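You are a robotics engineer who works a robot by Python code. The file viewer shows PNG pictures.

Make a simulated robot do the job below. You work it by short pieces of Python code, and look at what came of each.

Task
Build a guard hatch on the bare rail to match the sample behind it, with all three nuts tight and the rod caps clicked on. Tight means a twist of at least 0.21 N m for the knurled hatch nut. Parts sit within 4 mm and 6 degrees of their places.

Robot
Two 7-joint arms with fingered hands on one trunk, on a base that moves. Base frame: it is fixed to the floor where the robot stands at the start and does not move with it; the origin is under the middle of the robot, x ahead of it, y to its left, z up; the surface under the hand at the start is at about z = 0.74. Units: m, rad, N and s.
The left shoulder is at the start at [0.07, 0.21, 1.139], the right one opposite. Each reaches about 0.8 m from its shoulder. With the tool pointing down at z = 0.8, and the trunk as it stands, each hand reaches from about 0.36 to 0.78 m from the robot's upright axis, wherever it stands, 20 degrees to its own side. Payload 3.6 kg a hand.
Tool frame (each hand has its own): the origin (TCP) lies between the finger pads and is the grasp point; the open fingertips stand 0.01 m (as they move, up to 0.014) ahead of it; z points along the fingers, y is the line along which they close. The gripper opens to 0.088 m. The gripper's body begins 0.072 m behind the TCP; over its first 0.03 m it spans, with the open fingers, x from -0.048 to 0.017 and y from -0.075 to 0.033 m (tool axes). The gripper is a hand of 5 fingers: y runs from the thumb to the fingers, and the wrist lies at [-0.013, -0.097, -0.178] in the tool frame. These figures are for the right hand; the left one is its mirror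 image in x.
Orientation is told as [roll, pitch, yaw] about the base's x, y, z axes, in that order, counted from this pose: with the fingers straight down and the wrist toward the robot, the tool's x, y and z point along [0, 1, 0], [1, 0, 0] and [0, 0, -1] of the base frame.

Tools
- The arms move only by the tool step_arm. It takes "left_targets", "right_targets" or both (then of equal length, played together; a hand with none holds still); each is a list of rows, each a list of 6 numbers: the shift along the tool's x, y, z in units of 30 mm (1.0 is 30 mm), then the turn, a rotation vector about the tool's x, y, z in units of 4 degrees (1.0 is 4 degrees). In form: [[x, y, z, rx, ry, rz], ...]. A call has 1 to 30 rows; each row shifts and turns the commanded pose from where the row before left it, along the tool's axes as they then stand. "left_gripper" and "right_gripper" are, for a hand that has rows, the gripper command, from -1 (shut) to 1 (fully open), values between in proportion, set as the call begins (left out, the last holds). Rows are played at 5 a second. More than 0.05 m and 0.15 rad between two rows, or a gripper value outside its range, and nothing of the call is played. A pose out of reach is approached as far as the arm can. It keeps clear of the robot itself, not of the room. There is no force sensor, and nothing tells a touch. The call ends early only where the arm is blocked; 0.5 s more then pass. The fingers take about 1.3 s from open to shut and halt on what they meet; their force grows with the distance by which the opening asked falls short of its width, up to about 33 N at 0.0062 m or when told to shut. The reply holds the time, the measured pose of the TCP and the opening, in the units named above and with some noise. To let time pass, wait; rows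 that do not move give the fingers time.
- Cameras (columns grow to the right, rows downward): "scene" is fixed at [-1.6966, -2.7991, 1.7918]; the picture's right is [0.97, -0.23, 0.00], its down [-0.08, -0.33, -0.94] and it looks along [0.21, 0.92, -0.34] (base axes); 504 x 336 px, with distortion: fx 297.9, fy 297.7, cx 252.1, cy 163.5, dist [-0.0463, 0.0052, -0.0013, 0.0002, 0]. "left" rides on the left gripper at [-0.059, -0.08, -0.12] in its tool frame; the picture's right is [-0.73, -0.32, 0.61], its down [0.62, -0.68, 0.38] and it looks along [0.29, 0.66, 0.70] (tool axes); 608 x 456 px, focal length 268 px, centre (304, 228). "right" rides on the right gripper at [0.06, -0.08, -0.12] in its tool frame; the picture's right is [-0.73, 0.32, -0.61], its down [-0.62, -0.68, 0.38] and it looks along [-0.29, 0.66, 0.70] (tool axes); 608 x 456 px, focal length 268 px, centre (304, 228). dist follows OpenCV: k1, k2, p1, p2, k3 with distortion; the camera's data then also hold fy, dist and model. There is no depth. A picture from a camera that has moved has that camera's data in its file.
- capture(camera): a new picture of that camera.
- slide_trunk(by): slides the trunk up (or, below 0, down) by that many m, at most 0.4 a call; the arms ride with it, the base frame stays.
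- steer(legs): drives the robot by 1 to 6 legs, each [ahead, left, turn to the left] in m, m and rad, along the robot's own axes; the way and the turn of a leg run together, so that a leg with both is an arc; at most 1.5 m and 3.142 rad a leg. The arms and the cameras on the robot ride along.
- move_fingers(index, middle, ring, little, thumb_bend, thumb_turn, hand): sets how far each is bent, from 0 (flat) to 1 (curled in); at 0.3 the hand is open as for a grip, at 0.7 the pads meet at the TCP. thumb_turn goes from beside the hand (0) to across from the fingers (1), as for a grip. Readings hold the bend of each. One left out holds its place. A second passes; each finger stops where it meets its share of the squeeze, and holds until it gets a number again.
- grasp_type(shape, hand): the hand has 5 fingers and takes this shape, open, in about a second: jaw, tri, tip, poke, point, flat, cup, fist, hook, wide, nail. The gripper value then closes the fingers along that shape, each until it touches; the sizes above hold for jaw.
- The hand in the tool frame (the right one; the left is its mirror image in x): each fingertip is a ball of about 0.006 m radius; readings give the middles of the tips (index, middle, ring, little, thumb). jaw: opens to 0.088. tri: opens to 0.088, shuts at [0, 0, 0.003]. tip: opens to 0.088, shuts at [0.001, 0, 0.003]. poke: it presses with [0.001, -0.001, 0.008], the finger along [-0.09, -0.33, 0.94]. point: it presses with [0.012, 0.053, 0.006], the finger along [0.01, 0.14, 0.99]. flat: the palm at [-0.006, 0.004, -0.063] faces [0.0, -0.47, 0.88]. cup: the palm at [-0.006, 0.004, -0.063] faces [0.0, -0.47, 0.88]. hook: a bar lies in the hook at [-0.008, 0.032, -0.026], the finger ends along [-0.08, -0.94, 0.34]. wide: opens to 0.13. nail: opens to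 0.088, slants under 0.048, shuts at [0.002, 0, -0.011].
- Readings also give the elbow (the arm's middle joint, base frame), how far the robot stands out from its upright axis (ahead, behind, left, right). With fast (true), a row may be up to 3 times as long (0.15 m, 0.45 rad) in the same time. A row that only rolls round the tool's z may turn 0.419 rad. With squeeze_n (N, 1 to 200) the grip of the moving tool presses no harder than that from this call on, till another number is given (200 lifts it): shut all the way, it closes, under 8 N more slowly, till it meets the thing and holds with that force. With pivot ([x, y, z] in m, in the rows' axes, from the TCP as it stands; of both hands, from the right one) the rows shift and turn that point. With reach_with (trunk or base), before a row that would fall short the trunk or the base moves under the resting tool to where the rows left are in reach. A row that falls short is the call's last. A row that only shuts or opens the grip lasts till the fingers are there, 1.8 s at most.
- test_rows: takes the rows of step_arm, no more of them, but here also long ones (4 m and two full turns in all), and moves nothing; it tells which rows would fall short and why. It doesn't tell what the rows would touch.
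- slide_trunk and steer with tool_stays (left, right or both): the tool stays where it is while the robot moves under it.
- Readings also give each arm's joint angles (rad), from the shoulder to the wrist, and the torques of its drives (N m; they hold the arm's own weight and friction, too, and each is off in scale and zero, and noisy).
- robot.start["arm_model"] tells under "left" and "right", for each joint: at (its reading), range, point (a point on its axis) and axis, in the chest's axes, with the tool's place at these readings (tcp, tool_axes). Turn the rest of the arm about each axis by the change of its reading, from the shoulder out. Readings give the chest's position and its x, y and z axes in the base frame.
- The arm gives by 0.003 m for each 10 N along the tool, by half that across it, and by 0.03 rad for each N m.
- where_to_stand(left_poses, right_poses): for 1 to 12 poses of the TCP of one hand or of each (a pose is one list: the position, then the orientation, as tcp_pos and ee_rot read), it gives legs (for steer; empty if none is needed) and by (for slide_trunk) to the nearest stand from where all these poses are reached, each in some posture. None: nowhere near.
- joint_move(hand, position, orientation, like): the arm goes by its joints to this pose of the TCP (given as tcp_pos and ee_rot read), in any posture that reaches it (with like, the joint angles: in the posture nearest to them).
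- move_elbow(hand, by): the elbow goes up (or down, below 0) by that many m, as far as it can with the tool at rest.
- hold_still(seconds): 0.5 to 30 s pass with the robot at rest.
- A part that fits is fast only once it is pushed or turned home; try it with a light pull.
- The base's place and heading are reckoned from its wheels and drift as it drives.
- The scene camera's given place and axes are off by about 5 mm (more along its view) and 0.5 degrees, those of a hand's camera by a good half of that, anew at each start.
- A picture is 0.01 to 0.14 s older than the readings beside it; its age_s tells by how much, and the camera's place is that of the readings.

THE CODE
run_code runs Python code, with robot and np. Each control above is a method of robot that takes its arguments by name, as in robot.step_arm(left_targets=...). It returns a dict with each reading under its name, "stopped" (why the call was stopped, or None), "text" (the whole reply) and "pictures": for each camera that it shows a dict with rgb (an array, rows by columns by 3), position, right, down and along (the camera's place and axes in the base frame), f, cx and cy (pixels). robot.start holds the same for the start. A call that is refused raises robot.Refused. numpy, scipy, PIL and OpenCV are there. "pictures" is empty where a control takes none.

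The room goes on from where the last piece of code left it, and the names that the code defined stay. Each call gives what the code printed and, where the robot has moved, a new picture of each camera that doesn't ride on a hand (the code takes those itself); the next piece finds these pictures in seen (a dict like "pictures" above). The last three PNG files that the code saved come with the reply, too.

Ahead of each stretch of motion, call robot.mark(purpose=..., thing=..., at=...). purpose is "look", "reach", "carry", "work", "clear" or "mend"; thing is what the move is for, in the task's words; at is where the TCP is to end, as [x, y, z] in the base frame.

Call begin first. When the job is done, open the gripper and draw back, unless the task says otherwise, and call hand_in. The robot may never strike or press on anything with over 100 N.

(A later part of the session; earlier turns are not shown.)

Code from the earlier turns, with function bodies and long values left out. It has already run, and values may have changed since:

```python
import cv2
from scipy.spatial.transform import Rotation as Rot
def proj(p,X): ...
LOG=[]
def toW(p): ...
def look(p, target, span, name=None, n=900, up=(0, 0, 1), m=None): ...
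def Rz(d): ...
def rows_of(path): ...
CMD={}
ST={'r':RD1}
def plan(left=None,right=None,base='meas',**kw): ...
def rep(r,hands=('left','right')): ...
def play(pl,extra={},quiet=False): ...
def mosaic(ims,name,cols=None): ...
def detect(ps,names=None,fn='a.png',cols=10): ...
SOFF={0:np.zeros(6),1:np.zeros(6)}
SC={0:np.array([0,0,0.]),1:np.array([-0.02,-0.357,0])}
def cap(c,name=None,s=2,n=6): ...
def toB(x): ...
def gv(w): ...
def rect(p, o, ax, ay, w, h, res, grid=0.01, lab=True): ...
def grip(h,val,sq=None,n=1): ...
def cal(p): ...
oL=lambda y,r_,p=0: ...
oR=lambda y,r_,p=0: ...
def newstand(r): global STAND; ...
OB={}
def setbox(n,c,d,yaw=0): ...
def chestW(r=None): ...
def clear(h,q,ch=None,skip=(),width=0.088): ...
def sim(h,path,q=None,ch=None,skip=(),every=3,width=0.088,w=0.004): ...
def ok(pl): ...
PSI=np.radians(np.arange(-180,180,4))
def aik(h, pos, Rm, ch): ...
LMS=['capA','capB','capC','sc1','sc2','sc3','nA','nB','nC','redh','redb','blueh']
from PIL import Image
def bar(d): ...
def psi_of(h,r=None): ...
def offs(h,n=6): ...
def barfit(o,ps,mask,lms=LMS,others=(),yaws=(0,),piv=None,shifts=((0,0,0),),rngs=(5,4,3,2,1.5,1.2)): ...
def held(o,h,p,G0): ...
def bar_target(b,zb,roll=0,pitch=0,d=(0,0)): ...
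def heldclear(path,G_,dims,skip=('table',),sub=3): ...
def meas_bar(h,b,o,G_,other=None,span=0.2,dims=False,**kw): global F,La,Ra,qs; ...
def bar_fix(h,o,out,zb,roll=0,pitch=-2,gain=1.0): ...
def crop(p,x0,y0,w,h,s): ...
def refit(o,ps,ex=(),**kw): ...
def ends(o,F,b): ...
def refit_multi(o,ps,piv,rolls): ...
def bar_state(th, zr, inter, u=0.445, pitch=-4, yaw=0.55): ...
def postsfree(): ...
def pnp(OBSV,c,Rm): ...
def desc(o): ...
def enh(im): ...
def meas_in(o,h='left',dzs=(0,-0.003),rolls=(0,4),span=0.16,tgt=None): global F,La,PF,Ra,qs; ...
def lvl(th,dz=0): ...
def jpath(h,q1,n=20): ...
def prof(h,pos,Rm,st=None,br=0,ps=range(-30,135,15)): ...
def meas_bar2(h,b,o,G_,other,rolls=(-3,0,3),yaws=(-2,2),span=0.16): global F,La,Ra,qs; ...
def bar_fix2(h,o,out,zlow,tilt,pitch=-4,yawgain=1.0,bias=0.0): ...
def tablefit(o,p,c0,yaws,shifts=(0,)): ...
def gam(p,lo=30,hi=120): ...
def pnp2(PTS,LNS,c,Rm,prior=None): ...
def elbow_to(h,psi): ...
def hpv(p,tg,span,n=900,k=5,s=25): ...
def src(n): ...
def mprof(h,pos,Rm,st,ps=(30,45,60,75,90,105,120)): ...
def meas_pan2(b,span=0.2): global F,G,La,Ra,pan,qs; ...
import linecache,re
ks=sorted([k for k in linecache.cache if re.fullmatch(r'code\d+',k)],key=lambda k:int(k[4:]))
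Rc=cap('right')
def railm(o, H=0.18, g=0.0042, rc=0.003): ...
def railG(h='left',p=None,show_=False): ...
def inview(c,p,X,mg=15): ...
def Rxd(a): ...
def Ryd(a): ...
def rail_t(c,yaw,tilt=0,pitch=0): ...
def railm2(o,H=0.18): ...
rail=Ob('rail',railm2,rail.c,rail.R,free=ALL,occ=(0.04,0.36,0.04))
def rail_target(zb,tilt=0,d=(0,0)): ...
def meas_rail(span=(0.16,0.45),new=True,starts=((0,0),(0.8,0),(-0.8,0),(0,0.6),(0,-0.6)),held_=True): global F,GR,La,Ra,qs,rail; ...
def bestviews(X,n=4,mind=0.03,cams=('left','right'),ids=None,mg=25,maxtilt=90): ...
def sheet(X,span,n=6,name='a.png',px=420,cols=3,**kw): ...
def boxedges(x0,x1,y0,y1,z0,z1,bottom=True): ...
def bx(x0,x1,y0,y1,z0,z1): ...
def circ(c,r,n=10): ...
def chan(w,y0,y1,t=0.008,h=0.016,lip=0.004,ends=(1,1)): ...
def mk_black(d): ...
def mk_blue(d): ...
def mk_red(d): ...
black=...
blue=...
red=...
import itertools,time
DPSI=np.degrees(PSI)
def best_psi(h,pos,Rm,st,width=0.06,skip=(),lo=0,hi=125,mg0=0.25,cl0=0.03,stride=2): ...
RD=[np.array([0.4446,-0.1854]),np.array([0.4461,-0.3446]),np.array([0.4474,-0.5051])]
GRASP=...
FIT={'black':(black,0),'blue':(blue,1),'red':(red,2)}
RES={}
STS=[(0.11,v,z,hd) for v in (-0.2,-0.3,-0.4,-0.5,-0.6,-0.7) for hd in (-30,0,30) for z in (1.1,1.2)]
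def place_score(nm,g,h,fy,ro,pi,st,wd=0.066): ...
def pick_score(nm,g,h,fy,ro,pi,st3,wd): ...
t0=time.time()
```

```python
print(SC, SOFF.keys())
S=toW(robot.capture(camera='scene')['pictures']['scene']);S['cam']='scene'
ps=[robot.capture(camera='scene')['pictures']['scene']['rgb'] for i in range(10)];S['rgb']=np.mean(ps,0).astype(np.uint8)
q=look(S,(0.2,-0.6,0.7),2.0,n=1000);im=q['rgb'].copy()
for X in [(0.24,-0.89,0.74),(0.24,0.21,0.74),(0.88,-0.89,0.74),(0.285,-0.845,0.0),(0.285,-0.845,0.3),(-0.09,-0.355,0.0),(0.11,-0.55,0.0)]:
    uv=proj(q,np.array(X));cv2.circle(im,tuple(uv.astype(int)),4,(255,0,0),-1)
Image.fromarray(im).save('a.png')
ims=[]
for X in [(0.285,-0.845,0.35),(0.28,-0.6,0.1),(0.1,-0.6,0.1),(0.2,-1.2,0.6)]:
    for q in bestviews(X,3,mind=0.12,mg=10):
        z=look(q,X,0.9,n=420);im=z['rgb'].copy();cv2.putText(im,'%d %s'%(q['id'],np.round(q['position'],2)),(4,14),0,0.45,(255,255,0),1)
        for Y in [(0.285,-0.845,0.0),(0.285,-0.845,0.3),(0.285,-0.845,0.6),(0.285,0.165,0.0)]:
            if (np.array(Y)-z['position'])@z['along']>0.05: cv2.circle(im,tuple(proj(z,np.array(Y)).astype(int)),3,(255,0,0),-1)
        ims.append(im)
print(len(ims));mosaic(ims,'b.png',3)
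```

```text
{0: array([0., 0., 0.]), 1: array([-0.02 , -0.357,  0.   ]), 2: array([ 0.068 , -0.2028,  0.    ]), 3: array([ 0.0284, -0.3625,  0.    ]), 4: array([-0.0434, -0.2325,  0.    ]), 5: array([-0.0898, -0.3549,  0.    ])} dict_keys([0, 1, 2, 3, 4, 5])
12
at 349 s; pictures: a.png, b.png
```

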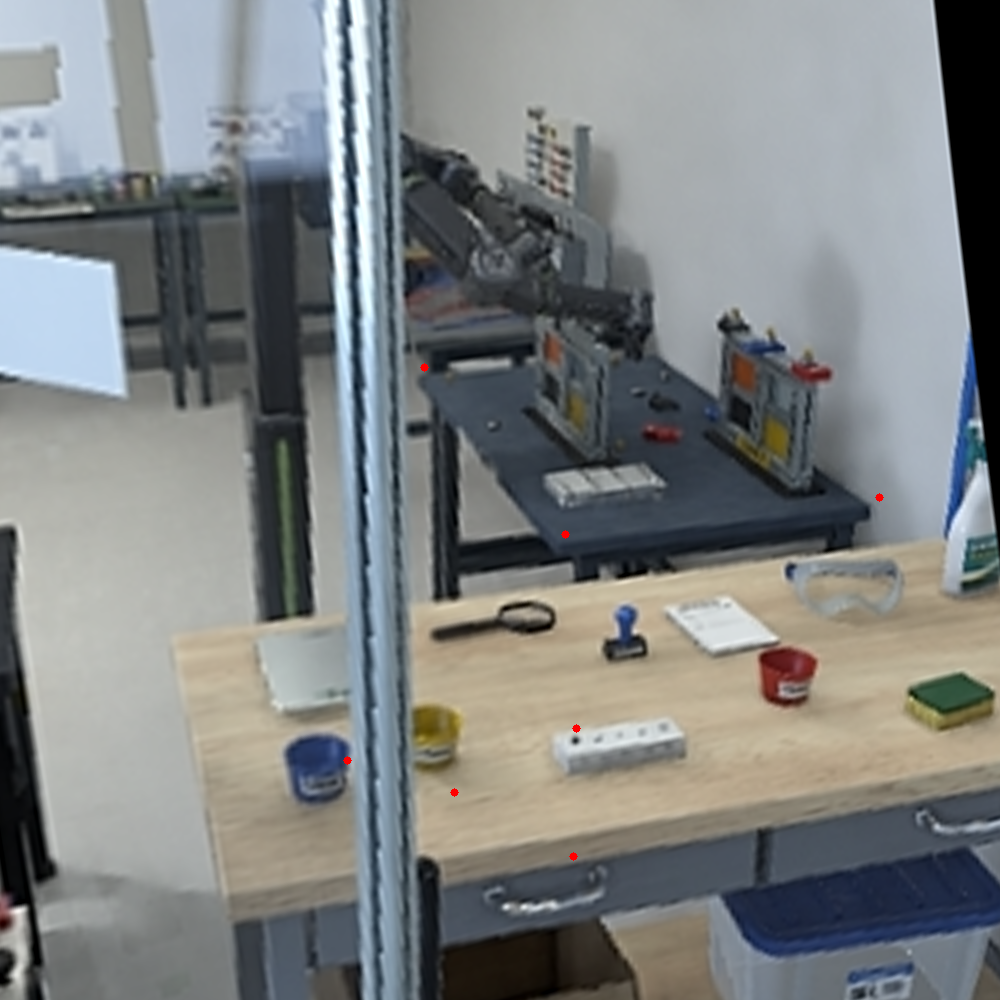

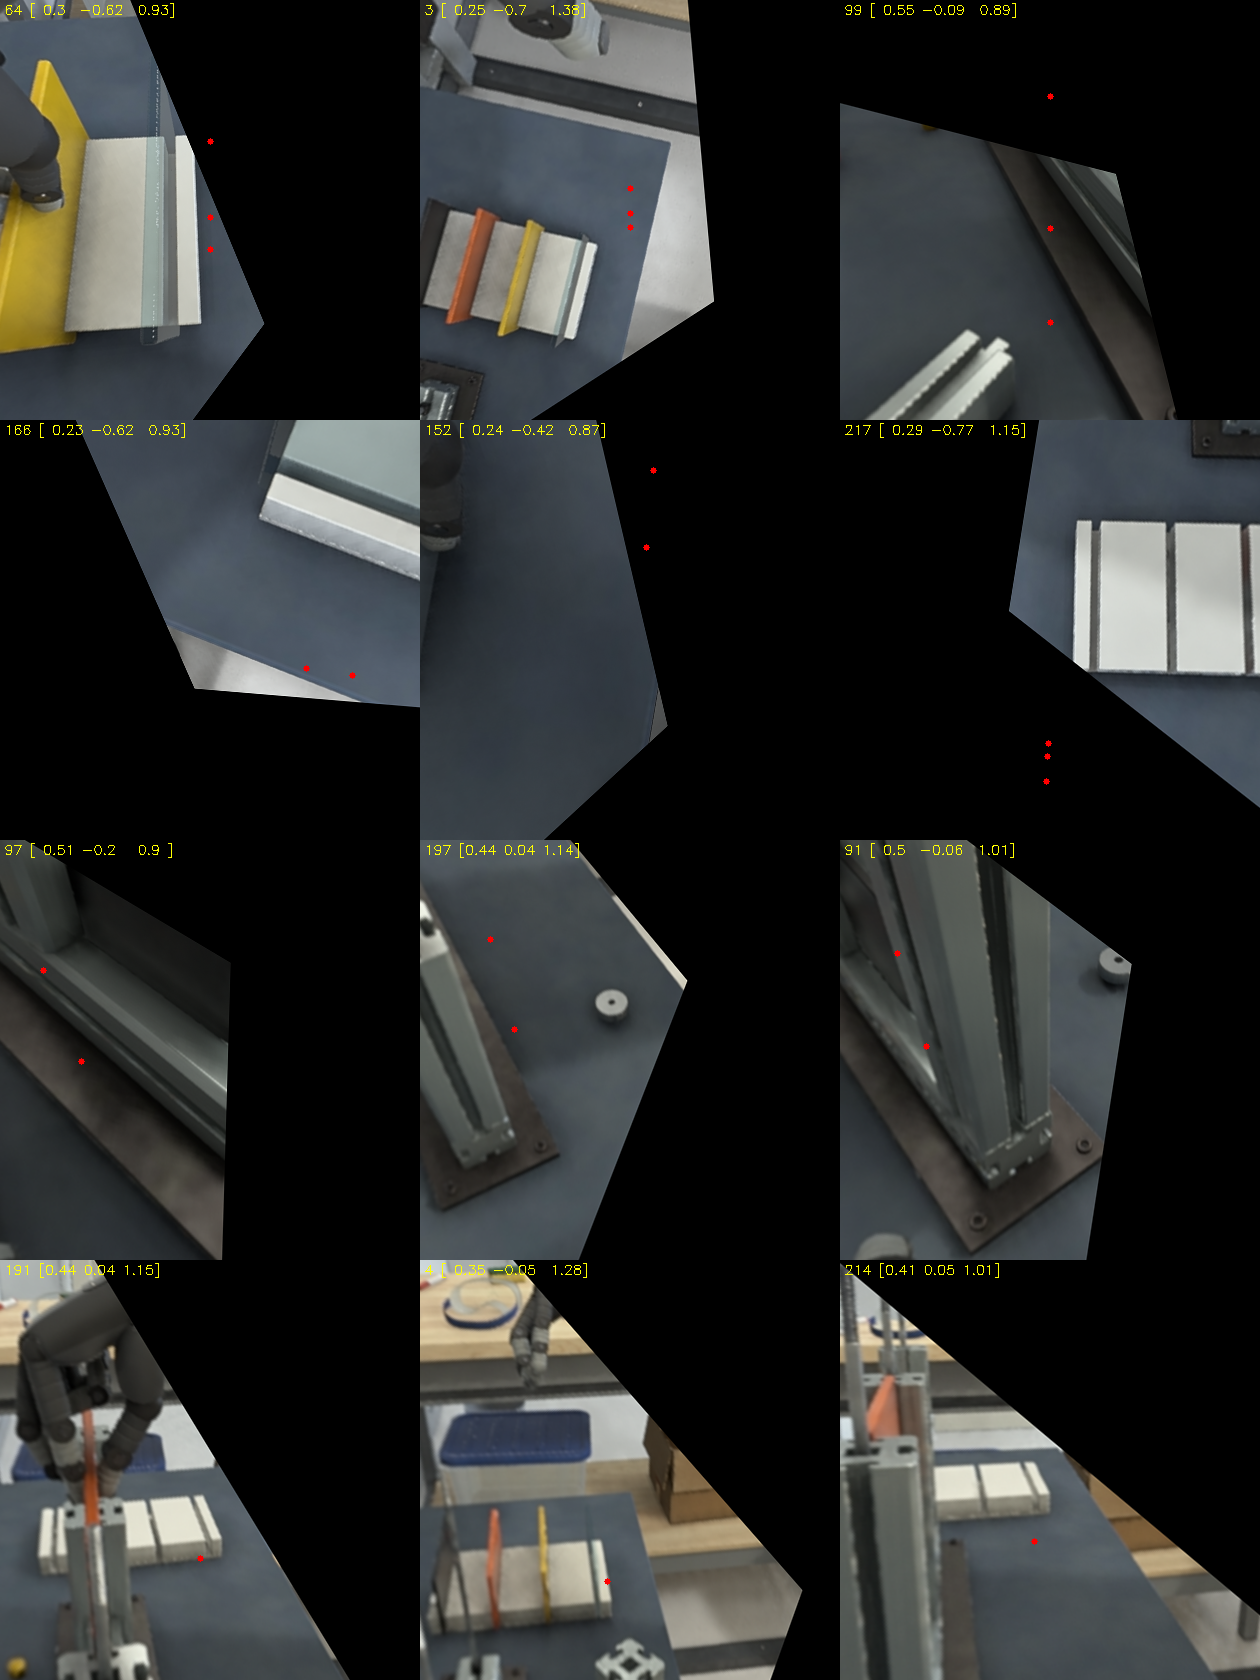

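```python
t0=time.time()
OPT={'black':[(0,'left',ro,pi) for ro in (15,30) for pi in (0,)],'blue':[(0,'right',ro,pi) for ro in (0,15) for pi in (6,12)],'red':[(1,'right',ro,0) for ro in (0,10)]}
tab=[]
for u_ in (0.06,0.10,0.14):
    for v_ in (-0.42,-0.47,-0.52,-0.57):
        for hd in (0,10,20,30):
            row={}
            for nm,opts in OPT.items():
                b=(-2,)
                for gi,h,ro,pi in opts:
                    g,fy,wd=GRASP[nm][gi];pk,z=pick_score(nm,g,h,fy,ro,pi,(u_,v_,hd),wd)
                    if pk[0]<=b[0] or pk[0]<0: continue
                    sc,bb=place_score(nm,g,h,fy,ro,pi,(u_,v_,1.40,hd),wd)
                    if min(sc,pk[0])>b[0]: b=(min(sc,pk[0]),ro,pi,z,pk[1:],bb)
                row[nm]=b
            tab.append((min(x[0] for x in row.values()),(u_,v_,hd),row))
tab.sort(key=lambda x:-x[0])
for x in tab[:10]:
    print(x[0],x[1])
    for k,v in x[2].items(): print('     ',k,v)
print(time.time()-t0)
```

```text
1.0 (0.1, -0.42, 20)
      black (1.42, 30, 0, 1.1, (96, 0.63, 0.034, 'hatch/fore'), (60, 0.43))
      blue (1.0, 15, 12, 1.17, (96, 0.76, 0.024, 'wall/fing'), (68, 0.44))
      red (1.05, 0, 0, 1.24, (96, 0.92, 0.049, 'hatch/fore'), (116, 0.26))
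1.0 (0.14, -0.42, 20)
      black (1.26, 30, 0, 1.1, (84, 0.8, 0.042, 'table/kn'), (108, 0.32))
      blue (1.0, 15, 12, 1.1, (108, 0.58, 0.024, 'wall/fing'), (64, 0.32))
      red (1.15, 0, 0, 1.24, (96, 0.89, 0.049, 'hatch/cam'), (112, 0.3))
1.0 (0.14, -0.47, 10)
      black (1.28, 30, 0, 1.17, (96, 0.94, 0.039, 'hatch/fore'), (72, 0.32))
      blue (1.0, 15, 12, 1.17, (108, 0.32, 0.024, 'wall/fing'), (60, 0.54))
      red (1.05, 0, 0, 1.1, (92, 0.69, 0.049, 'hatch/cam'), (108, 0.26))
1.0 (0.14, -0.47, 20)
      black (1.5, 30, 0, 1.1, (96, 0.85, 0.037, 'hatch/fore'), (68, 0.41))
      blue (1.0, 0, 12, 1.1, (120, 0.38, 0.024, 'wall/fing'), (108, 0.27))
      red (1.19, 0, 0, 1.17, (96, 0.75, 0.049, 'hatch/cam'), (108, 0.31))
1.0 (0.14, -0.52, 10)
      black (1.21, 30, 0, 1.1, (96, 0.97, 0.029, 'hatch/fore'), (76, 0.44))
      blue (1.0, 15, 12, 1.1, (84, 0.28, 0.024, 'wall/fing'), (80, 0.66))
      red (1.26, 0, 0, 1.1, (96, 0.71, 0.049, 'hatch/cam'), (116, 0.35))
0.89 (0.14, -0.42, 10)
      black (0.89, 30, 0, 1.24, (96, 0.82, 0.038, 'hatch/fore'), (112, 0.22))
      blue (1.0, 15, 12, 1.1, (96, 0.62, 0.024, 'wall/fing'), (68, 0.45))
      red (1.03, 0, 0, 1.1, (96, 0.66, 0.049, 'hatch/cam'), (112, 0.27))
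0.87 (0.14, -0.42, 30)
      black (1.38, 30, 0, 1.1, (96, 0.48, 0.033, 'hatch/fore'), (60, 0.43))
      blue (0.87, 15, 12, 1.17, (108, 0.59, 0.024, 'wall/fing'), (44, 0.22))
      red (0.94, 0, 0, 1.17, (88, 0.56, 0.049, 'hatch/cam'), (112, 0.24))
0.64 (0.14, -0.42, 0)
      black (0.64, 30, 0, 1.17, (96, 1.03, 0.041, 'table/kn'), (92, 0.16))
      blue (0.79, 15, 12, 1.1, (112, 0.31, 0.019, 'hatch/upper'), (68, 0.58))
      red (1.02, 0, 0, 1.1, (88, 0.69, 0.049, 'hatch/cam'), (116, 0.26))
0.58 (0.1, -0.42, 10)
      black (1.29, 30, 0, 1.17, (96, 0.84, 0.038, 'hatch/fore'), (60, 0.32))
      blue (0.58, 15, 12, 1.1, (120, 0.39, 0.014, 'rod3/upper'), (68, 0.57))
      red (0.95, 0, 0, 1.17, (96, 0.79, 0.048, 'hatch/fore'), (116, 0.24))
0.54 (0.14, -0.52, 20)
      black (0.54, 30, 0, 1.1, (96, 0.83, 0.013, 'hatch/fore'), (72, 0.52))
      blue (1.0, 0, 12, 1.1, (108, 0.42, 0.024, 'wall/fing'), (40, 0.39))
      red (1.2, 0, 0, 1.17, (96, 0.73, 0.049, 'hatch/cam'), (104, 0.3))
4.700511693954468
at 349 s; pictures: none, as the robot has not moved
```

```python
t0=time.time()
OPT={'black':[(0,'left',ro,0) for ro in (12,20)],'blue':[(0,'right',ro,pi) for ro in (-10,0,10) for pi in (3,)],'red':[(1,'right',ro,0) for ro in (0,)]}
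wall0=OB['wall'];setbox('wall',(0.94,-0.3,1.0),(0.1,3,2))   # 1 cm slack: the wall is checked apart
tab=[]
for u_ in (0.06,0.10,0.14,0.18):
    for v_ in (-0.37,-0.42,-0.47,-0.52,-0.57):
        for hd in (10,20,30,40):
            row={}
            for nm,opts in OPT.items():
                b=(-2,)
                for gi,h,ro,pi in opts:
                    g,fy,wd=GRASP[nm][gi];pk,z=pick_score(nm,g,h,fy,ro,pi,(u_,v_,hd),wd)
                    if pk[0]<=b[0] or pk[0]<0: continue
                    sc,bb=place_score(nm,g,h,fy,ro,pi,(u_,v_,1.40,hd),wd)
                    if min(sc,pk[0])>b[0]: b=(min(sc,pk[0]),ro,pi,z,pk[1:],bb)
                row[nm]=b
            tab.append((min(x[0] for x in row.values()),(u_,v_,hd),row))
OB['wall']=wall0
tab.sort(key=lambda x:-x[0])
for x in tab[:8]:
    print(x[0],x[1])
    for k,v in x[2].items(): print('     ',k,v)
print(time.time()-t0)
ims=[rect(cal(LOG[i]),(0.85,-0.33,0.7405),(0,-1,0),(1,0,0),(-0.1,0.1),(-0.07,0.07),0.0004,grid=0.01) for i in (35,103,Rc['id'],95)];mosaic(ims,'a.png',2)
```

```text
0.88 (0.18, -0.47, 20)
      black (0.88, 20, 0, 1.1, (96, 0.82, 0.039, 'hatch/fore'), (92, 0.22))
      blue (0.88, 10, 3, 1.17, (36, 0.35, 0.021, 'sampletop/wrist'), (104, 0.28))
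      red (1.15, 0, 0, 1.1, (96, 0.45, 0.049, 'hatch/cam'), (112, 0.29))
0.88 (0.18, -0.52, 10)
      black (1.04, 20, 0, 1.17, (120, 0.41, 0.032, 'hatch/fore'), (56, 0.26))
      blue (0.88, 10, 3, 1.1, (48, 0.25, 0.021, 'sampletop/wrist'), (88, 0.54))
      red (1.5, 0, 0, 1.1, (92, 0.61, 0.049, 'hatch/cam'), (112, 0.38))
0.83 (0.14, -0.42, 20)
      black (0.96, 20, 0, 1.1, (84, 0.78, 0.038, 'hatch/fore'), (112, 0.24))
      blue (0.83, 10, 3, 1.1, (60, 0.3, 0.02, 'sampletop/wrist'), (72, 0.27))
      red (1.15, 0, 0, 1.24, (96, 0.89, 0.049, 'hatch/cam'), (112, 0.3))
0.83 (0.14, -0.47, 20)
      black (0.96, 20, 0, 1.1, (96, 0.83, 0.023, 'hatch/fore'), (104, 0.32))
      blue (0.83, 10, 3, 1.1, (48, 0.28, 0.02, 'sampletop/wrist'), (72, 0.37))
      red (1.19, 0, 0, 1.17, (96, 0.75, 0.049, 'hatch/cam'), (108, 0.31))
0.79 (0.14, -0.47, 10)
      black (0.91, 20, 0, 1.1, (96, 0.89, 0.038, 'hatch/fore'), (44, 0.23))
      blue (0.79, 10, 3, 1.1, (84, 0.4, 0.019, 'sampletop/fore'), (72, 0.5))
      red (1.05, 0, 0, 1.1, (92, 0.69, 0.049, 'hatch/cam'), (108, 0.26))
0.79 (0.18, -0.52, 20)
      black (0.79, 20, 0, 1.1, (120, 0.37, 0.019, 'hatch/fore'), (76, 0.33))
      blue (0.88, 10, 3, 1.17, (36, 0.41, 0.021, 'sampletop/wrist'), (64, 0.41))
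      red (1.5, 0, 0, 1.17, (96, 0.68, 0.049, 'hatch/cam'), (108, 0.38))
0.67 (0.1, -0.42, 20)
      black (0.83, 20, 0, 1.1, (96, 0.62, 0.02, 'hatch/fore'), (60, 0.36))
      blue (0.67, 10, 3, 1.1, (96, 0.6, 0.016, 'sampletop/fore'), (76, 0.38))
      red (1.05, 0, 0, 1.24, (96, 0.92, 0.049, 'hatch/fore'), (116, 0.26))
0.65 (0.14, -0.37, 20)
      black (0.77, 20, 0, 1.1, (84, 0.69, 0.052, 'hatch/fore'), (56, 0.19))
      blue (0.75, 10, 3, 1.1, (84, 0.43, 0.018, 'sampletop/fore'), (56, 0.19))
      red (0.65, 0, 0, 1.17, (92, 0.64, 0.049, 'hatch/cam'), (116, 0.16))
7.714040517807007
at 349 s; pictures: a.png
```

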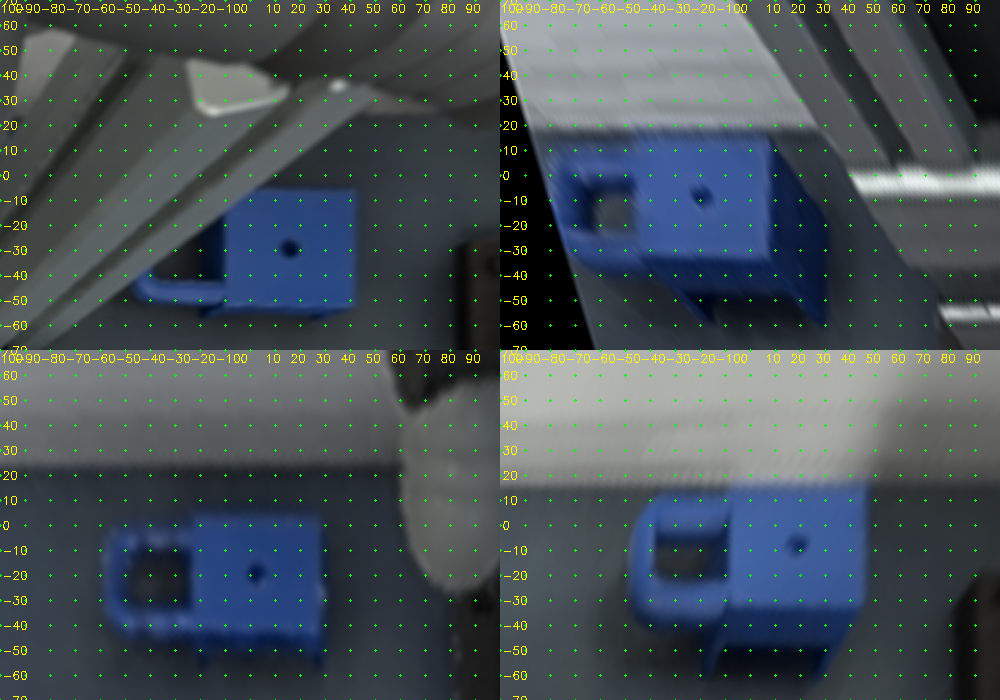

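```python
OB.pop('sampletop',None)
setbox('s_hinge',(0.776,-0.443,0.989),(0.052,0.062,0.02));setbox('s_barrel',(0.776,-0.404,1.0),(0.022,0.022,0.042))
setbox('s_nuts',(0.777,-0.612,1.014),(0.03,0.35,0.036));setbox('s_blue',(0.76,-0.612,0.989),(0.086,0.046,0.02));setbox('s_red',(0.777,-0.79,0.992),(0.052,0.078,0.024))
def yawrange(h,i,st,ro=0,pi=0,z=1.015,mg=0.13):
    oo=oL if h=='left' else oR;s=''
    for y in range(-210,91,15):
        yy=y if h=='left' else -y
        b=best_psi(h,np.r_[RD[i],z],oo(yy,ro,pi),st,0.045,skip=('rod%d'%(i+1),'hatch'),stride=3,mg0=1,cl0=0.01,lo=20,hi=120)
        s+=' %s'%('  .' if b[0]<0 or b[2]<mg else '%3d'%(b[2]*100))
    return s
print(' '*32+''.join(' %3d'%abs(y) for y in range(-210,91,15)),' (inward ... outward)')
for st in [(0.15,-0.48,1.40,15),(0.05,-0.35,1.40,0),(-0.05,-0.35,1.40,0),(-0.12,-0.35,1.40,0)]:
    for i in range(3):
        for h in ('left','right'): print('%-22s rod%d %-5s'%(st,i+1,h),yawrange(h,i,st))
for st3 in [(0.15,-0.48,15),(0.16,-0.50,12),(0.14,-0.45,18)]:
    print(st3)
    for nm,gi,h,ro,pi in [('black',0,'left',15,0),('black',0,'left',22,0),('blue',0,'right',0,2),('blue',0,'right',8,2),('blue',0,'right',-8,2),('red',1,'right',0,0),('red',1,'right',8,0)]:
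        g,fy,wd=GRASP[nm][gi];print('   ',nm,ro,pick_score(nm,g,h,fy,ro,pi,st3,wd),place_score(nm,g,h,fy,ro,pi,(st3[0],st3[1],1.40,st3[2]),wd))
```

```text
210 195 180 165 150 135 120 105  90  75  60  45  30  15   0  15  30  45  60  75  90  (inward ... outward)
(0.15, -0.48, 1.4, 15) rod1 left     .   .   .   .  23  25  37  43  60  55  46  38  30  24  19  17   .   .   .   .   .
(0.15, -0.48, 1.4, 15) rod1 right    .   .   .   .  18  28  34  39  40  38  31  21   .   .   .   .   .   .   .   .   .
(0.15, -0.48, 1.4, 15) rod2 left     .   .  23  25  38  44  53  56  47  39  31  25  20  18   .   .   .   .   .   .   .
(0.15, -0.48, 1.4, 15) rod2 right    .  31  37  47  57  62  62  53  45  40  35  20   .   .   .   .   .   .   .   .   .
(0.15, -0.48, 1.4, 15) rod3 left     .   .   .  22  37  45  56  61  61  52  46  42  25  14   .   .   .   .   .   .   .
(0.15, -0.48, 1.4, 15) rod3 right   25  25  36  45  46  39  32  25  18   .   .   .   .   .   .   .   .   .   .   .   .
(0.05, -0.35, 1.4, 0)  rod1 left     .   .   .  20  25  39  47  57  64  54  45  38  32  28  20   .   .   .   .   .   .
(0.05, -0.35, 1.4, 0)  rod1 right    .   .   .   .  15  28  38  46  50  52  50  41  31  17   .   .   .   .   .   .   .
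(0.05, -0.35, 1.4, 0)  rod2 left     .   .   .  21  34  51  56  71  69  60  53  47  36  23   .   .   .   .   .   .   .
(0.05, -0.35, 1.4, 0)  rod2 right    .   .   .  20  34  52  56  70  71  61  54  49  36  23   .   .   .   .   .   .   .
(0.05, -0.35, 1.4, 0)  rod3 left     .   .   .   .  16  30  40  47  52  54  52  44  33  19   .   .   .   .   .   .   .
(0.05, -0.35, 1.4, 0)  rod3 right    .   .   .   .  25  39  47  57  64  55  46  38  33  28  21   .   .   .   .   .   .
(-0.05, -0.35, 1.4, 0) rod1 left     .   .   .   .   .  16  33  45  65  71  83  74  66  59  39  24  19   .   .   .   .
(-0.05, -0.35, 1.4, 0) rod1 right    .   .   .   .   .   .   .  24  35  40  42  41  36  27  16   .   .   .   .   .   .
(-0.05, -0.35, 1.4, 0) rod2 left     .   .   .   .   .  23  40  57  70  75  81  71  54  42  34  19   .   .   .   .   .
(-0.05, -0.35, 1.4, 0) rod2 right    .   .   .   .   .  22  40  57  69  76  80  71  54  42  34  20   .   .   .   .   .
(-0.05, -0.35, 1.4, 0) rod3 left     .   .   .   .   .   .   .  25  36  42  44  43  38  28  18   .   .   .   .   .   .
(-0.05, -0.35, 1.4, 0) rod3 right    .   .   .   .   .  16  33  45  65  70  85  75  67  59  39  24  19   .   .   .   .
(-0.12, -0.35, 1.4, 0) rod1 left     .   .   .   .   .   .   .  28  48  67  81  83  78  65  54  38  28   .   .   .   .
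(-0.12, -0.35, 1.4, 0) rod1 right    .   .   .   .   .   .   .   .   .  15  26  28  25  19   .   .   .   .   .   .   .
(-0.12, -0.35, 1.4, 0) rod2 left     .   .   .   .   .   .   .  34  56  73  78  80  67  57  40  34  20   .   .   .   .
(-0.12, -0.35, 1.4, 0) rod2 right    .   .   .   .   .   .   .  34  56  71  76  77  67  57  40  33  20   .   .   .   .
(-0.12, -0.35, 1.4, 0) rod3 left     .   .   .   .   .   .   .   .   .  17  27  28  27  21   .   .   .   .   .   .   .
(-0.12, -0.35, 1.4, 0) rod3 right    .   .   .   .   .   .   .  28  47  67  81  83  78  65  54  38  28  19   .   .   .
(0.15, -0.48, 15)
    black 15 ((1.04, 120, 0.37, 0.025, 'hatch/fore'), 1.1) (0.89, (96, 0.22))
    black 22 ((1.46, 96, 0.87, 0.035, 'hatch/fore'), 1.1) (1.13, (72, 0.28))
    blue 0 ((0.96, 108, 0.4, 0.023, 'wall/fing'), 1.1) (1.42, (68, 0.35))
    blue 8 ((0.96, 108, 0.49, 0.023, 'wall/fing'), 1.1) (1.5, (72, 0.42))
    blue -8 ((0.33, 112, 0.27, 0.008, 'rod3/upper'), 1.1) (1.21, (68, 0.3))
    red 0 ((1.5, 96, 0.72, 0.049, 'hatch/cam'), 1.17) (1.16, (116, 0.29))
    red 8 ((1.5, 92, 0.84, 0.058, 'table/th'), 1.17) (1.11, (112, 0.29))
(0.16, -0.5, 12)
    black 15 ((1.12, 120, 0.35, 0.027, 'hatch/fore'), 1.1) (0.87, (48, 0.22))
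    black 22 ((1.42, 96, 0.91, 0.034, 'hatch/fore'), 1.1) (1.12, (108, 0.28))
    blue 0 ((0.85, 112, 0.21, 0.021, 'hatch/upper'), 1.1) (1.5, (68, 0.42))
    blue 8 ((0.96, 88, 0.37, 0.023, 'wall/fing'), 1.1) (1.5, (68, 0.49))
    blue -8 ((-1,), 1.24) (1.5, (92, 0.37))
    red 0 ((1.5, 92, 0.64, 0.049, 'hatch/cam'), 1.1) (1.25, (116, 0.31))
    red 8 ((1.5, 88, 0.7, 0.058, 'table/th'), 1.1) (1.08, (120, 0.27))
(0.14, -0.45, 18)
    black 15 ((1.12, 108, 0.59, 0.027, 'hatch/fore'), 1.1) (0.91, (68, 0.23))
    black 22 ((1.5, 96, 0.83, 0.037, 'hatch/fore'), 1.1) (1.11, (112, 0.28))
    blue 0 ((0.96, 108, 0.45, 0.023, 'wall/fing'), 1.1) (1.07, (72, 0.27))
    blue 8 ((0.96, 108, 0.56, 0.023, 's_hinge/fore'), 1.1) (1.34, (72, 0.33))
    blue -8 ((0.88, 120, 0.33, 0.021, 'rod3/upper'), 1.17) (0.85, (68, 0.21))
    red 0 ((1.5, 96, 0.59, 0.049, 'hatch/cam'), 1.1) (1.11, (108, 0.28))
    red 8 ((1.5, 96, 0.81, 0.058, 'table/th'), 1.17) (1.03, (112, 0.26))
at 349 s; pictures: none, as the robot has not moved
```

```python
def window(h,pos,Rm,st,width=0.066,skip=(),ps=range(48,128,8)):
    cp_=np.array(st[:3],float);cR=Rz(st[3] if len(st)>3 else 0)
    o=aik(h,cR.T@(np.array(pos,float)-cp_),cR.T@Rm,np.zeros(3))
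    if o is None: print('out');return
    Q,M,E,Wc=o;s=[]
    for p in ps:
        k=np.abs(DPSI-p).argmin();cl=clear(h,Q[0,k],(cp_,cR),tuple(skip)+('table',),width)[0];s.append('%d:%.2f/%.0f%s'%(p,M[0,k],cl[0]*1e3,cl[2][0]))
    print(' '.join(s))
ST3=(0.14,-0.45,18)
def graspT(nm,gi,h,ro,pi,dz=0):
    o=FIT[nm][0];g,fy,wd=GRASP[nm][gi];ty=Rot.from_matrix(o.R).as_euler('xyz',degrees=True)[2];return o.c+o.R@g+[0,0,dz],(oL if h=='left' else oR)(fy+ty,ro,pi)
for z in (1.10,1.14,1.18):
    print(z)
    window('left',*graspT('black',0,'left',20,0),(ST3[0],ST3[1],z,ST3[2]))
    window('right',*graspT('red',1,'right',0,0),(ST3[0],ST3[1],z,ST3[2]))
    window('right',*graspT('blue',0,'right',4,2),(ST3[0],ST3[1],z,ST3[2]),0.058)
print(psi_of('left'),psi_of('right'),chestW())
```

```text
1.1
48:0.48/9f 56:0.54/16f 64:0.61/21f 72:0.68/26f 80:0.75/30f 88:0.82/32f 96:0.83/34f 104:0.67/35f 112:0.52/33f 120:0.38/32f
48:0.21/42f 56:0.29/49c 64:0.37/49c 72:0.46/49c 80:0.54/49c 88:0.59/49c 96:0.59/49c 104:0.58/49c 112:0.40/49c 120:0.24/49c
48:0.22/8u 56:0.24/14u 64:0.26/19u 72:0.30/23u 80:0.33/24f 88:0.38/24f 96:0.42/24f 104:0.48/24f 112:0.53/24f 120:0.40/24f
1.14
48:0.58/3f 56:0.63/10f 64:0.70/16f 72:0.76/21f 80:0.82/24f 88:0.83/27f 96:0.82/28f 104:0.67/28f 112:0.52/28f 120:0.38/28f
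48:0.32/39f 56:0.39/46f 64:0.46/49c 72:0.54/49c 80:0.62/49c 88:0.67/49c 96:0.67/49c 104:0.59/49c 112:0.41/49c 120:0.25/49c
48:0.33/-3u 56:0.35/5u 64:0.37/13u 72:0.40/21u 80:0.43/24f 88:0.46/24f 96:0.50/24f 104:0.55/24f 112:0.52/24f 120:0.39/24f
1.18
48:0.66/-5f 56:0.70/1f 64:0.73/7f 72:0.75/11f 80:0.76/14f 88:0.76/16f 96:0.76/18f 104:0.67/20f 112:0.53/21f 120:0.38/22f
48:0.42/36f 56:0.49/43f 64:0.56/49c 72:0.63/49c 80:0.70/49c 88:0.77/49c 96:0.77/49c 104:0.60/49c 112:0.43/49c 120:0.27/49c
48:0.47/-8u 56:0.48/2u 64:0.50/11u 72:0.52/20u 80:0.54/24f 88:0.54/24f 96:0.53/24f 104:0.52/24f 112:0.50/24f 120:0.38/24f
(0, 88, 0.3) (0, 56, 0.35) (array([-0.0827, -0.3541,  1.4022]), array([[ 1.    , -0.0002,  0.0035],
       [ 0.0002,  1.    , -0.0009],
       [-0.0035,  0.0009,  1.    ]]))
at 349 s; pictures: none, as the robot has not moved
```

```python
def prepose(T,st3,zch):
    # the pose that has now the same place relative to the chest as T has from stand st3 with the chest at zch
    cp_,cR=chestW();hd=np.degrees(np.arctan2(cR[1,0],cR[0,0]));Q=Rz(hd-st3[2])
    return cp_+Q@(np.array(T[0])-[st3[0],st3[1],zch]),Q@T[1]
TL=graspT('black',0,'left',20,0,0.042);TR=graspT('red',1,'right',0,0,0.042)
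pL=prepose(TL,ST3,1.10);pR=prepose(TR,ST3,1.10);print(pL[0],pR[0])
p0,R0_=CMD['left']
wl=[(p0+[0,0,0.065],R0_),pL]
wr=[((0.47,-0.575,1.06),oR(68,-10,14)),pR]
pl=plan(left=wl,right=wr,base='cmd',v=0.035,smooth=0.02);print(len(pl['left']),ok(pl))
ql=sim('left',pl['left'],every=3,width=0.066,skip=('hatch',));qr=sim('right',pl['right'],every=3,width=0.066)
```

```text
[ 0.5449 -0.3012  1.0965] [ 0.4014 -0.4646  1.0973]
10 True
0 [ 0.448 -0.343  0.974] q [ 1.12  0.32 -1.79  1.49  0.43 -1.1   1.62] err 0.000 elbow [ 0.25 -0.07  1.27] (0.005, 'rod2', 'kn')
3 [ 0.451 -0.341  1.028] q [ 1.21  0.36 -1.74  1.62  0.52 -1.19  1.58] err 0.000 elbow [ 0.26 -0.06  1.29] (0.021, 'rod2', 'thumb')
6 [ 0.5  -0.32  1.07] q [ 1.28  0.49 -1.66  1.54  0.76 -0.88  1.29] err 0.000 elbow [ 0.26 -0.02  1.32] (0.048, 'rod2', 'thumb')
9 [ 0.545 -0.301  1.096] q [ 1.31  0.51 -1.61  1.32  1.21 -0.64  0.81] err 0.000 elbow [ 0.26 -0.02  1.33] (0.099, 'rod2', 'thumb')
worst [((0.005, 'kn', 0), 'rod2'), ((0.107, 'kn', 0), 'rod1'), ((0.134, 'cam', 0), 'rod3'), ((0.208, 'fing', 9), 's_barrel')]
0 [ 0.497 -0.587  0.992] q [ 0.61  0.59 -0.57  0.93  1.91 -1.08 -1.88] err 0.000 elbow [ 0.16 -0.72  1.2 ] (0.033, 'hatch', 'fing')
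3 [ 0.472 -0.573  1.051] q [ 0.57  0.82 -0.69  1.46  1.67 -0.86 -1.17] err 0.000 elbow [ 0.12 -0.78  1.23] (0.046, 'rod3', 'fing')
6 [ 0.432 -0.514  1.081] q [ 0.64  0.88 -0.85  1.84  1.12 -0.87 -0.22] err 0.000 elbow [ 0.13 -0.78  1.24] (0.056, 'rod3', 'fing')
9 [ 0.401 -0.465  1.097] q [ 0.71  0.78 -0.94  2.    0.84 -1.14  0.31] err 0.000 elbow [ 0.15 -0.76  1.24] (0.085, 'rod3', 'fing')
worst [((0.033, 'fing', 0), 'hatch'), ((0.045, 'fing', 2), 'rod3'), ((0.109, 'fing', 9), 'rod2'), ((0.203, 'fing', 0), 's_blue')]
at 349 s; pictures: scene
```

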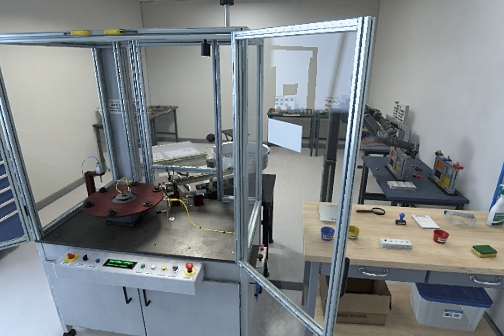

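```python
def ok(pl):
    n=len(list(pl.values())[0])-1;step=int(np.ceil(n/30));good=True;rows={}
    for h,p in pl.items():
        pp=p[::step]+([p[-1]] if n%step else []);rows[h+'_targets']=rows_of(pp)[:30]
    t=robot.test_rows(**rows)['text']
    if 'fall' in t.split('\n')[0] or not t.startswith('every row'): print(t.split('\n')[0]);good=False
    return good
print(ok(pl))
robot.mark(purpose='clear',thing='top rail',at=toB((0.448,-0.343,1.04)))
grip('left',gv(0.066))
Ra=cap('right');La=cap('left')
mosaic([look(Ra,(0.446,-0.46,0.96),0.17,n=750)['rgb'],look(La,(0.446,-0.38,0.95),0.4,n=750)['rgb']],'a.png',2)
rail=rail.copy(c=(0.4465,-0.345,0.9685),R=Rz(0.7))
meas_rail(new=False,held_=False,starts=((0,0),(0,0.4),(0,-0.4)))
```

```text
True
left [ 0.4487 -0.3436  0.9747]  err mm [ 0.9 -0.8  0.4] deg [0.08 0.08 0.01] w 0.0679 q [ 1.13  0.32 -1.8   1.5   0.44 -1.1   1.64] tq [12.4  0.8  4.   0.6 -0.2 -0.  -0.1]
t 350.9 stopped None chest [-0.0842 -0.3577  1.4021]
[[-0.0072, 0.0396, 0.0034], [0.0074, 0.0391, 0.0039], [0.021, -0.0046, -0.0469], [0.0301, -0.0074, -0.0514], [-0.0002, -0.0394, 0.0029]] [0.4, 0.4, 0.96, 0.96, 0.39, 0.99]
[461, 461, 461]
rail [ 0.447  -0.344   0.9687] rpy [-0.01  0.24  0.71] G [ 0.0021 -0.0008  0.0071] [1.53 0.76 0.14]
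  hole1 du 0.4 dv 1.5 | rail bottom z 0.9486 | rod [ 0.4445 -0.1854] post1 [ 0.4428 -0.1884  0.8685] rpy [ 1.65 -0.16 -3.  ]
  hole2 du 0.8 dv 0.0 | rail bottom z 0.9487 | rod [ 0.4461 -0.344 ] post2 [ 0.4454 -0.3438  0.8685] rpy [-0.81  0.21 -0.3 ]
  hole3 du 1.5 dv 1.5 | rail bottom z 0.9487 | rod [ 0.4475 -0.5055] post3 [ 0.4473 -0.5059  0.8685] rpy [-0.41  0.   -0.46]
at 351 s; pictures: scene, a.png, b.png
```

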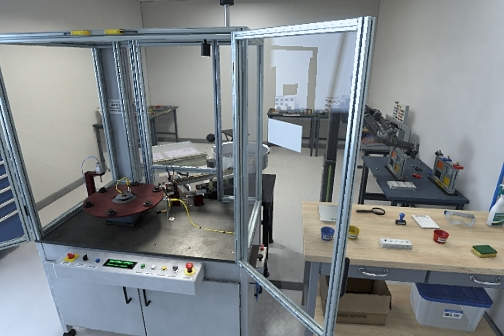

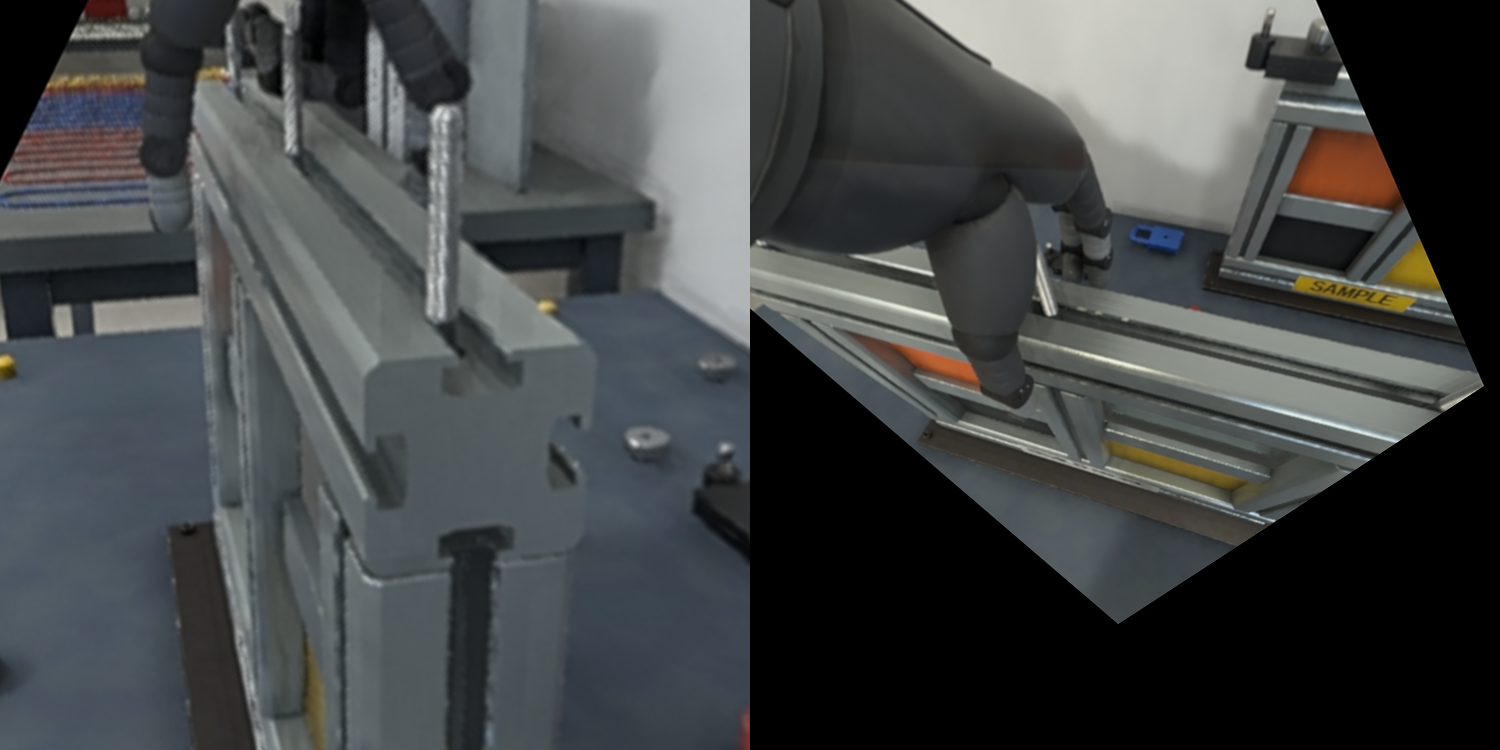

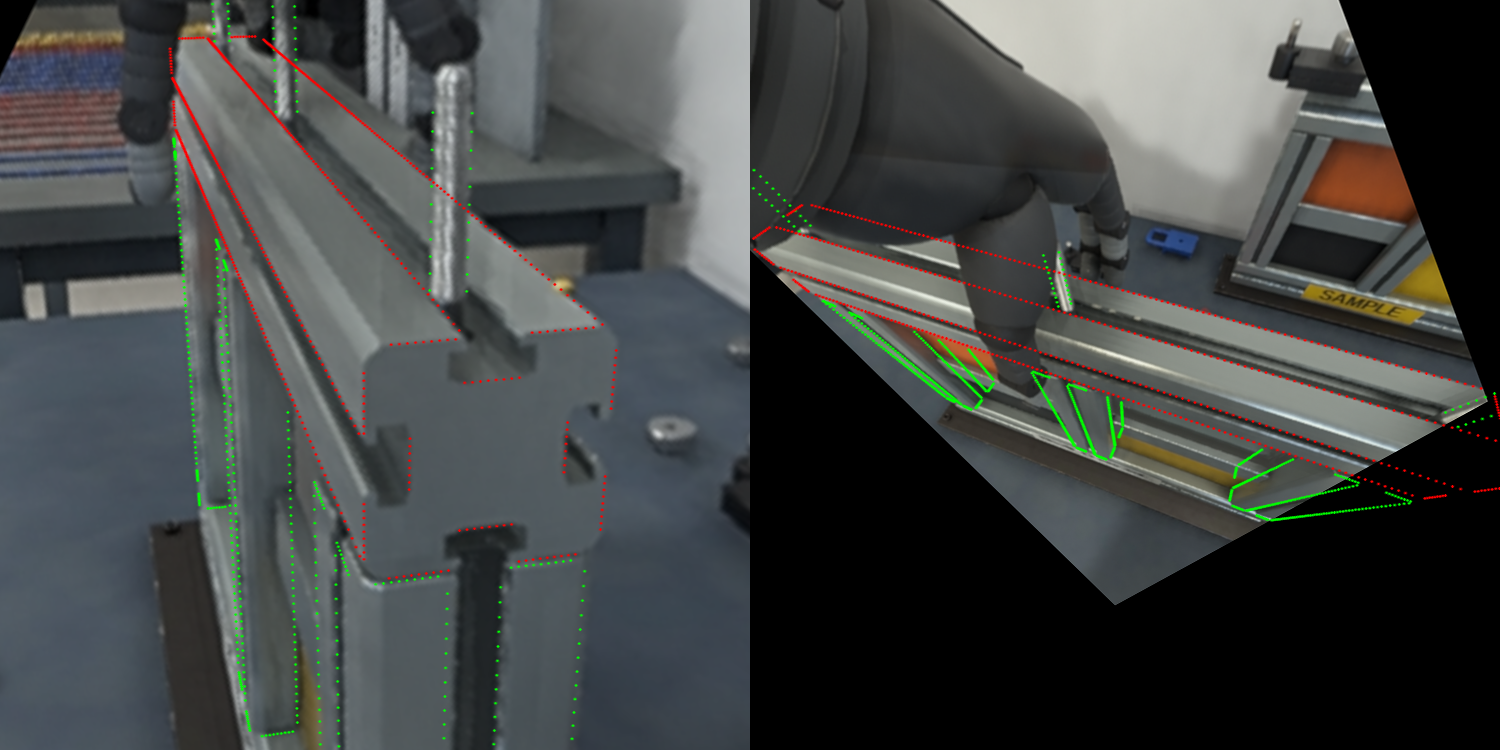

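```python
RAILF=rail.copy(free=(1,1,0,0,0,1),sig=(.0007,.0007,1,1,1,.004))
robot.mark(purpose='reach',thing='black hinge and red block',at=toB(graspT('black',0,'left',20,0)[0]))
pl=plan(left=wl,right=wr,base='cmd',v=0.035,smooth=0.02);assert ok(pl)
play(pl,{'right_gripper':gv(0.066)})
Ra=cap('right');La=cap('left')
cp_,cR=chestW();base=np.array([-0.0898+0.0018,-0.3549+0.0037]);print(base,cp_,psi_of('left'),psi_of('right'))
# straight way of the chest, hands ride along: check clearances for an arc leg
def ride(leg,n=10):
    cp_,cR=chestW();w=[]
    for t in np.linspace(0,1,n+1):
        th=leg[2]*t
        if abs(leg[2])>1e-6: d=np.array([[np.sin(th),np.cos(th)-1],[1-np.cos(th),np.sin(th)]])@np.array(leg[:2])/leg[2]
        else: d=np.array(leg[:2])*t
        c=(cp_+cR@np.r_[d,0],Rz(np.degrees(th))@cR)
        w+=[clear(h,np.array(ST['r'][h+'_joint angles']),c,width=ST['r'][h+'_width'])[0]+(h,round(t,1)) for h in('left','right')]
    print('end',c[0].round(3),sorted(w)[:2])
def legto(st3):
    cp_,cR=chestW();hd=np.arctan2(cR[1,0],cR[0,0]);th=np.radians(st3[2])-hd;d=(cR.T@np.array([st3[0]-cp_[0],st3[1]-cp_[1],0]))[:2]
    if abs(th)>1e-6: d=np.linalg.solve(np.array([[np.sin(th),np.cos(th)-1],[1-np.cos(th),np.sin(th)]])/th,d)
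    return [float(d[0]),float(d[1]),float(th)]
leg=legto(ST3);print(leg);ride(leg)
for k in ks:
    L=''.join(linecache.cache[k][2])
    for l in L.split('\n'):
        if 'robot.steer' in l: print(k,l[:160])
```

```text
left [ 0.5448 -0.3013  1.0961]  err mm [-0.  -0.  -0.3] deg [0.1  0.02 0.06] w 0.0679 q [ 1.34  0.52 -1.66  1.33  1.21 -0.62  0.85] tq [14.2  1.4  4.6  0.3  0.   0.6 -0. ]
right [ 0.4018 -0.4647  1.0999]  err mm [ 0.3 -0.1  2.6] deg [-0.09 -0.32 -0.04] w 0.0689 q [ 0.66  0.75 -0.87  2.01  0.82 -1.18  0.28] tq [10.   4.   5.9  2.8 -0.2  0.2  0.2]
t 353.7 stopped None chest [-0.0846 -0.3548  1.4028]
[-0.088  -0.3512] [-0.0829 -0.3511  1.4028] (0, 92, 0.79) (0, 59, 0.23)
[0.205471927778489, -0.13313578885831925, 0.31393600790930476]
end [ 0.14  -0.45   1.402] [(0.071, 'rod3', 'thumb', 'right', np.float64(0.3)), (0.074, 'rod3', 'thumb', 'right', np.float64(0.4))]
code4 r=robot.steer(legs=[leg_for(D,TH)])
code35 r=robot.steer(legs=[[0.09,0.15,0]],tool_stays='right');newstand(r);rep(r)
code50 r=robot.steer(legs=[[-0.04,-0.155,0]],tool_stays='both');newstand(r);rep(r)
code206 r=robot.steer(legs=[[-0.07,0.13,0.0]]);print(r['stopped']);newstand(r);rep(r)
at 354 s; pictures: scene
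```

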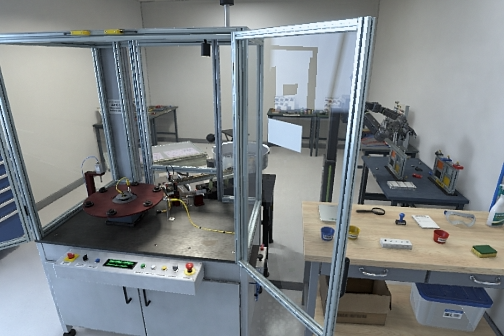

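```python
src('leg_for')
r=robot.steer(legs=[leg]);print(r['stopped']);newstand(r);rep(r)
elbow_to('right',92)
Ra=cap('right','b.png',s=2);La=cap('left','c.png',s=2)
dd=detect([Ra,La],LMS);print(chestW())
```

```text
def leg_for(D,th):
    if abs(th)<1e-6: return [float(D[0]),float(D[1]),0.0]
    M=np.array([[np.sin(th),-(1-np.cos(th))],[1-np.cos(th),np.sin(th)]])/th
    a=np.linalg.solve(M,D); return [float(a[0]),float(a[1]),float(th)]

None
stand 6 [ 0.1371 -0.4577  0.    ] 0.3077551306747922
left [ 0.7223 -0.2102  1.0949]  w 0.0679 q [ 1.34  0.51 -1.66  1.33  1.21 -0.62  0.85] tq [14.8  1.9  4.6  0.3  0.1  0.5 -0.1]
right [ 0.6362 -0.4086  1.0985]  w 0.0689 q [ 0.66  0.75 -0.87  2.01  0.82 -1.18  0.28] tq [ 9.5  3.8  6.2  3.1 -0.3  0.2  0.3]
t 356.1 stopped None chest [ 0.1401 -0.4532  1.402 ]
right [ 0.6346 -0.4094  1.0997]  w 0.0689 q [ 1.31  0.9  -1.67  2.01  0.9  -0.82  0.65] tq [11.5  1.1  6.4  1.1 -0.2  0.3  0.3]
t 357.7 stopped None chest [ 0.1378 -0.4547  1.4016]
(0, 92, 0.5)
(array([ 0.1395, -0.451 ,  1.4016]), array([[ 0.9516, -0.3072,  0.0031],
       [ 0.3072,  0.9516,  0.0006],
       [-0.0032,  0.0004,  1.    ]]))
at 358 s; pictures: scene, b.png, c.png, a.png
```

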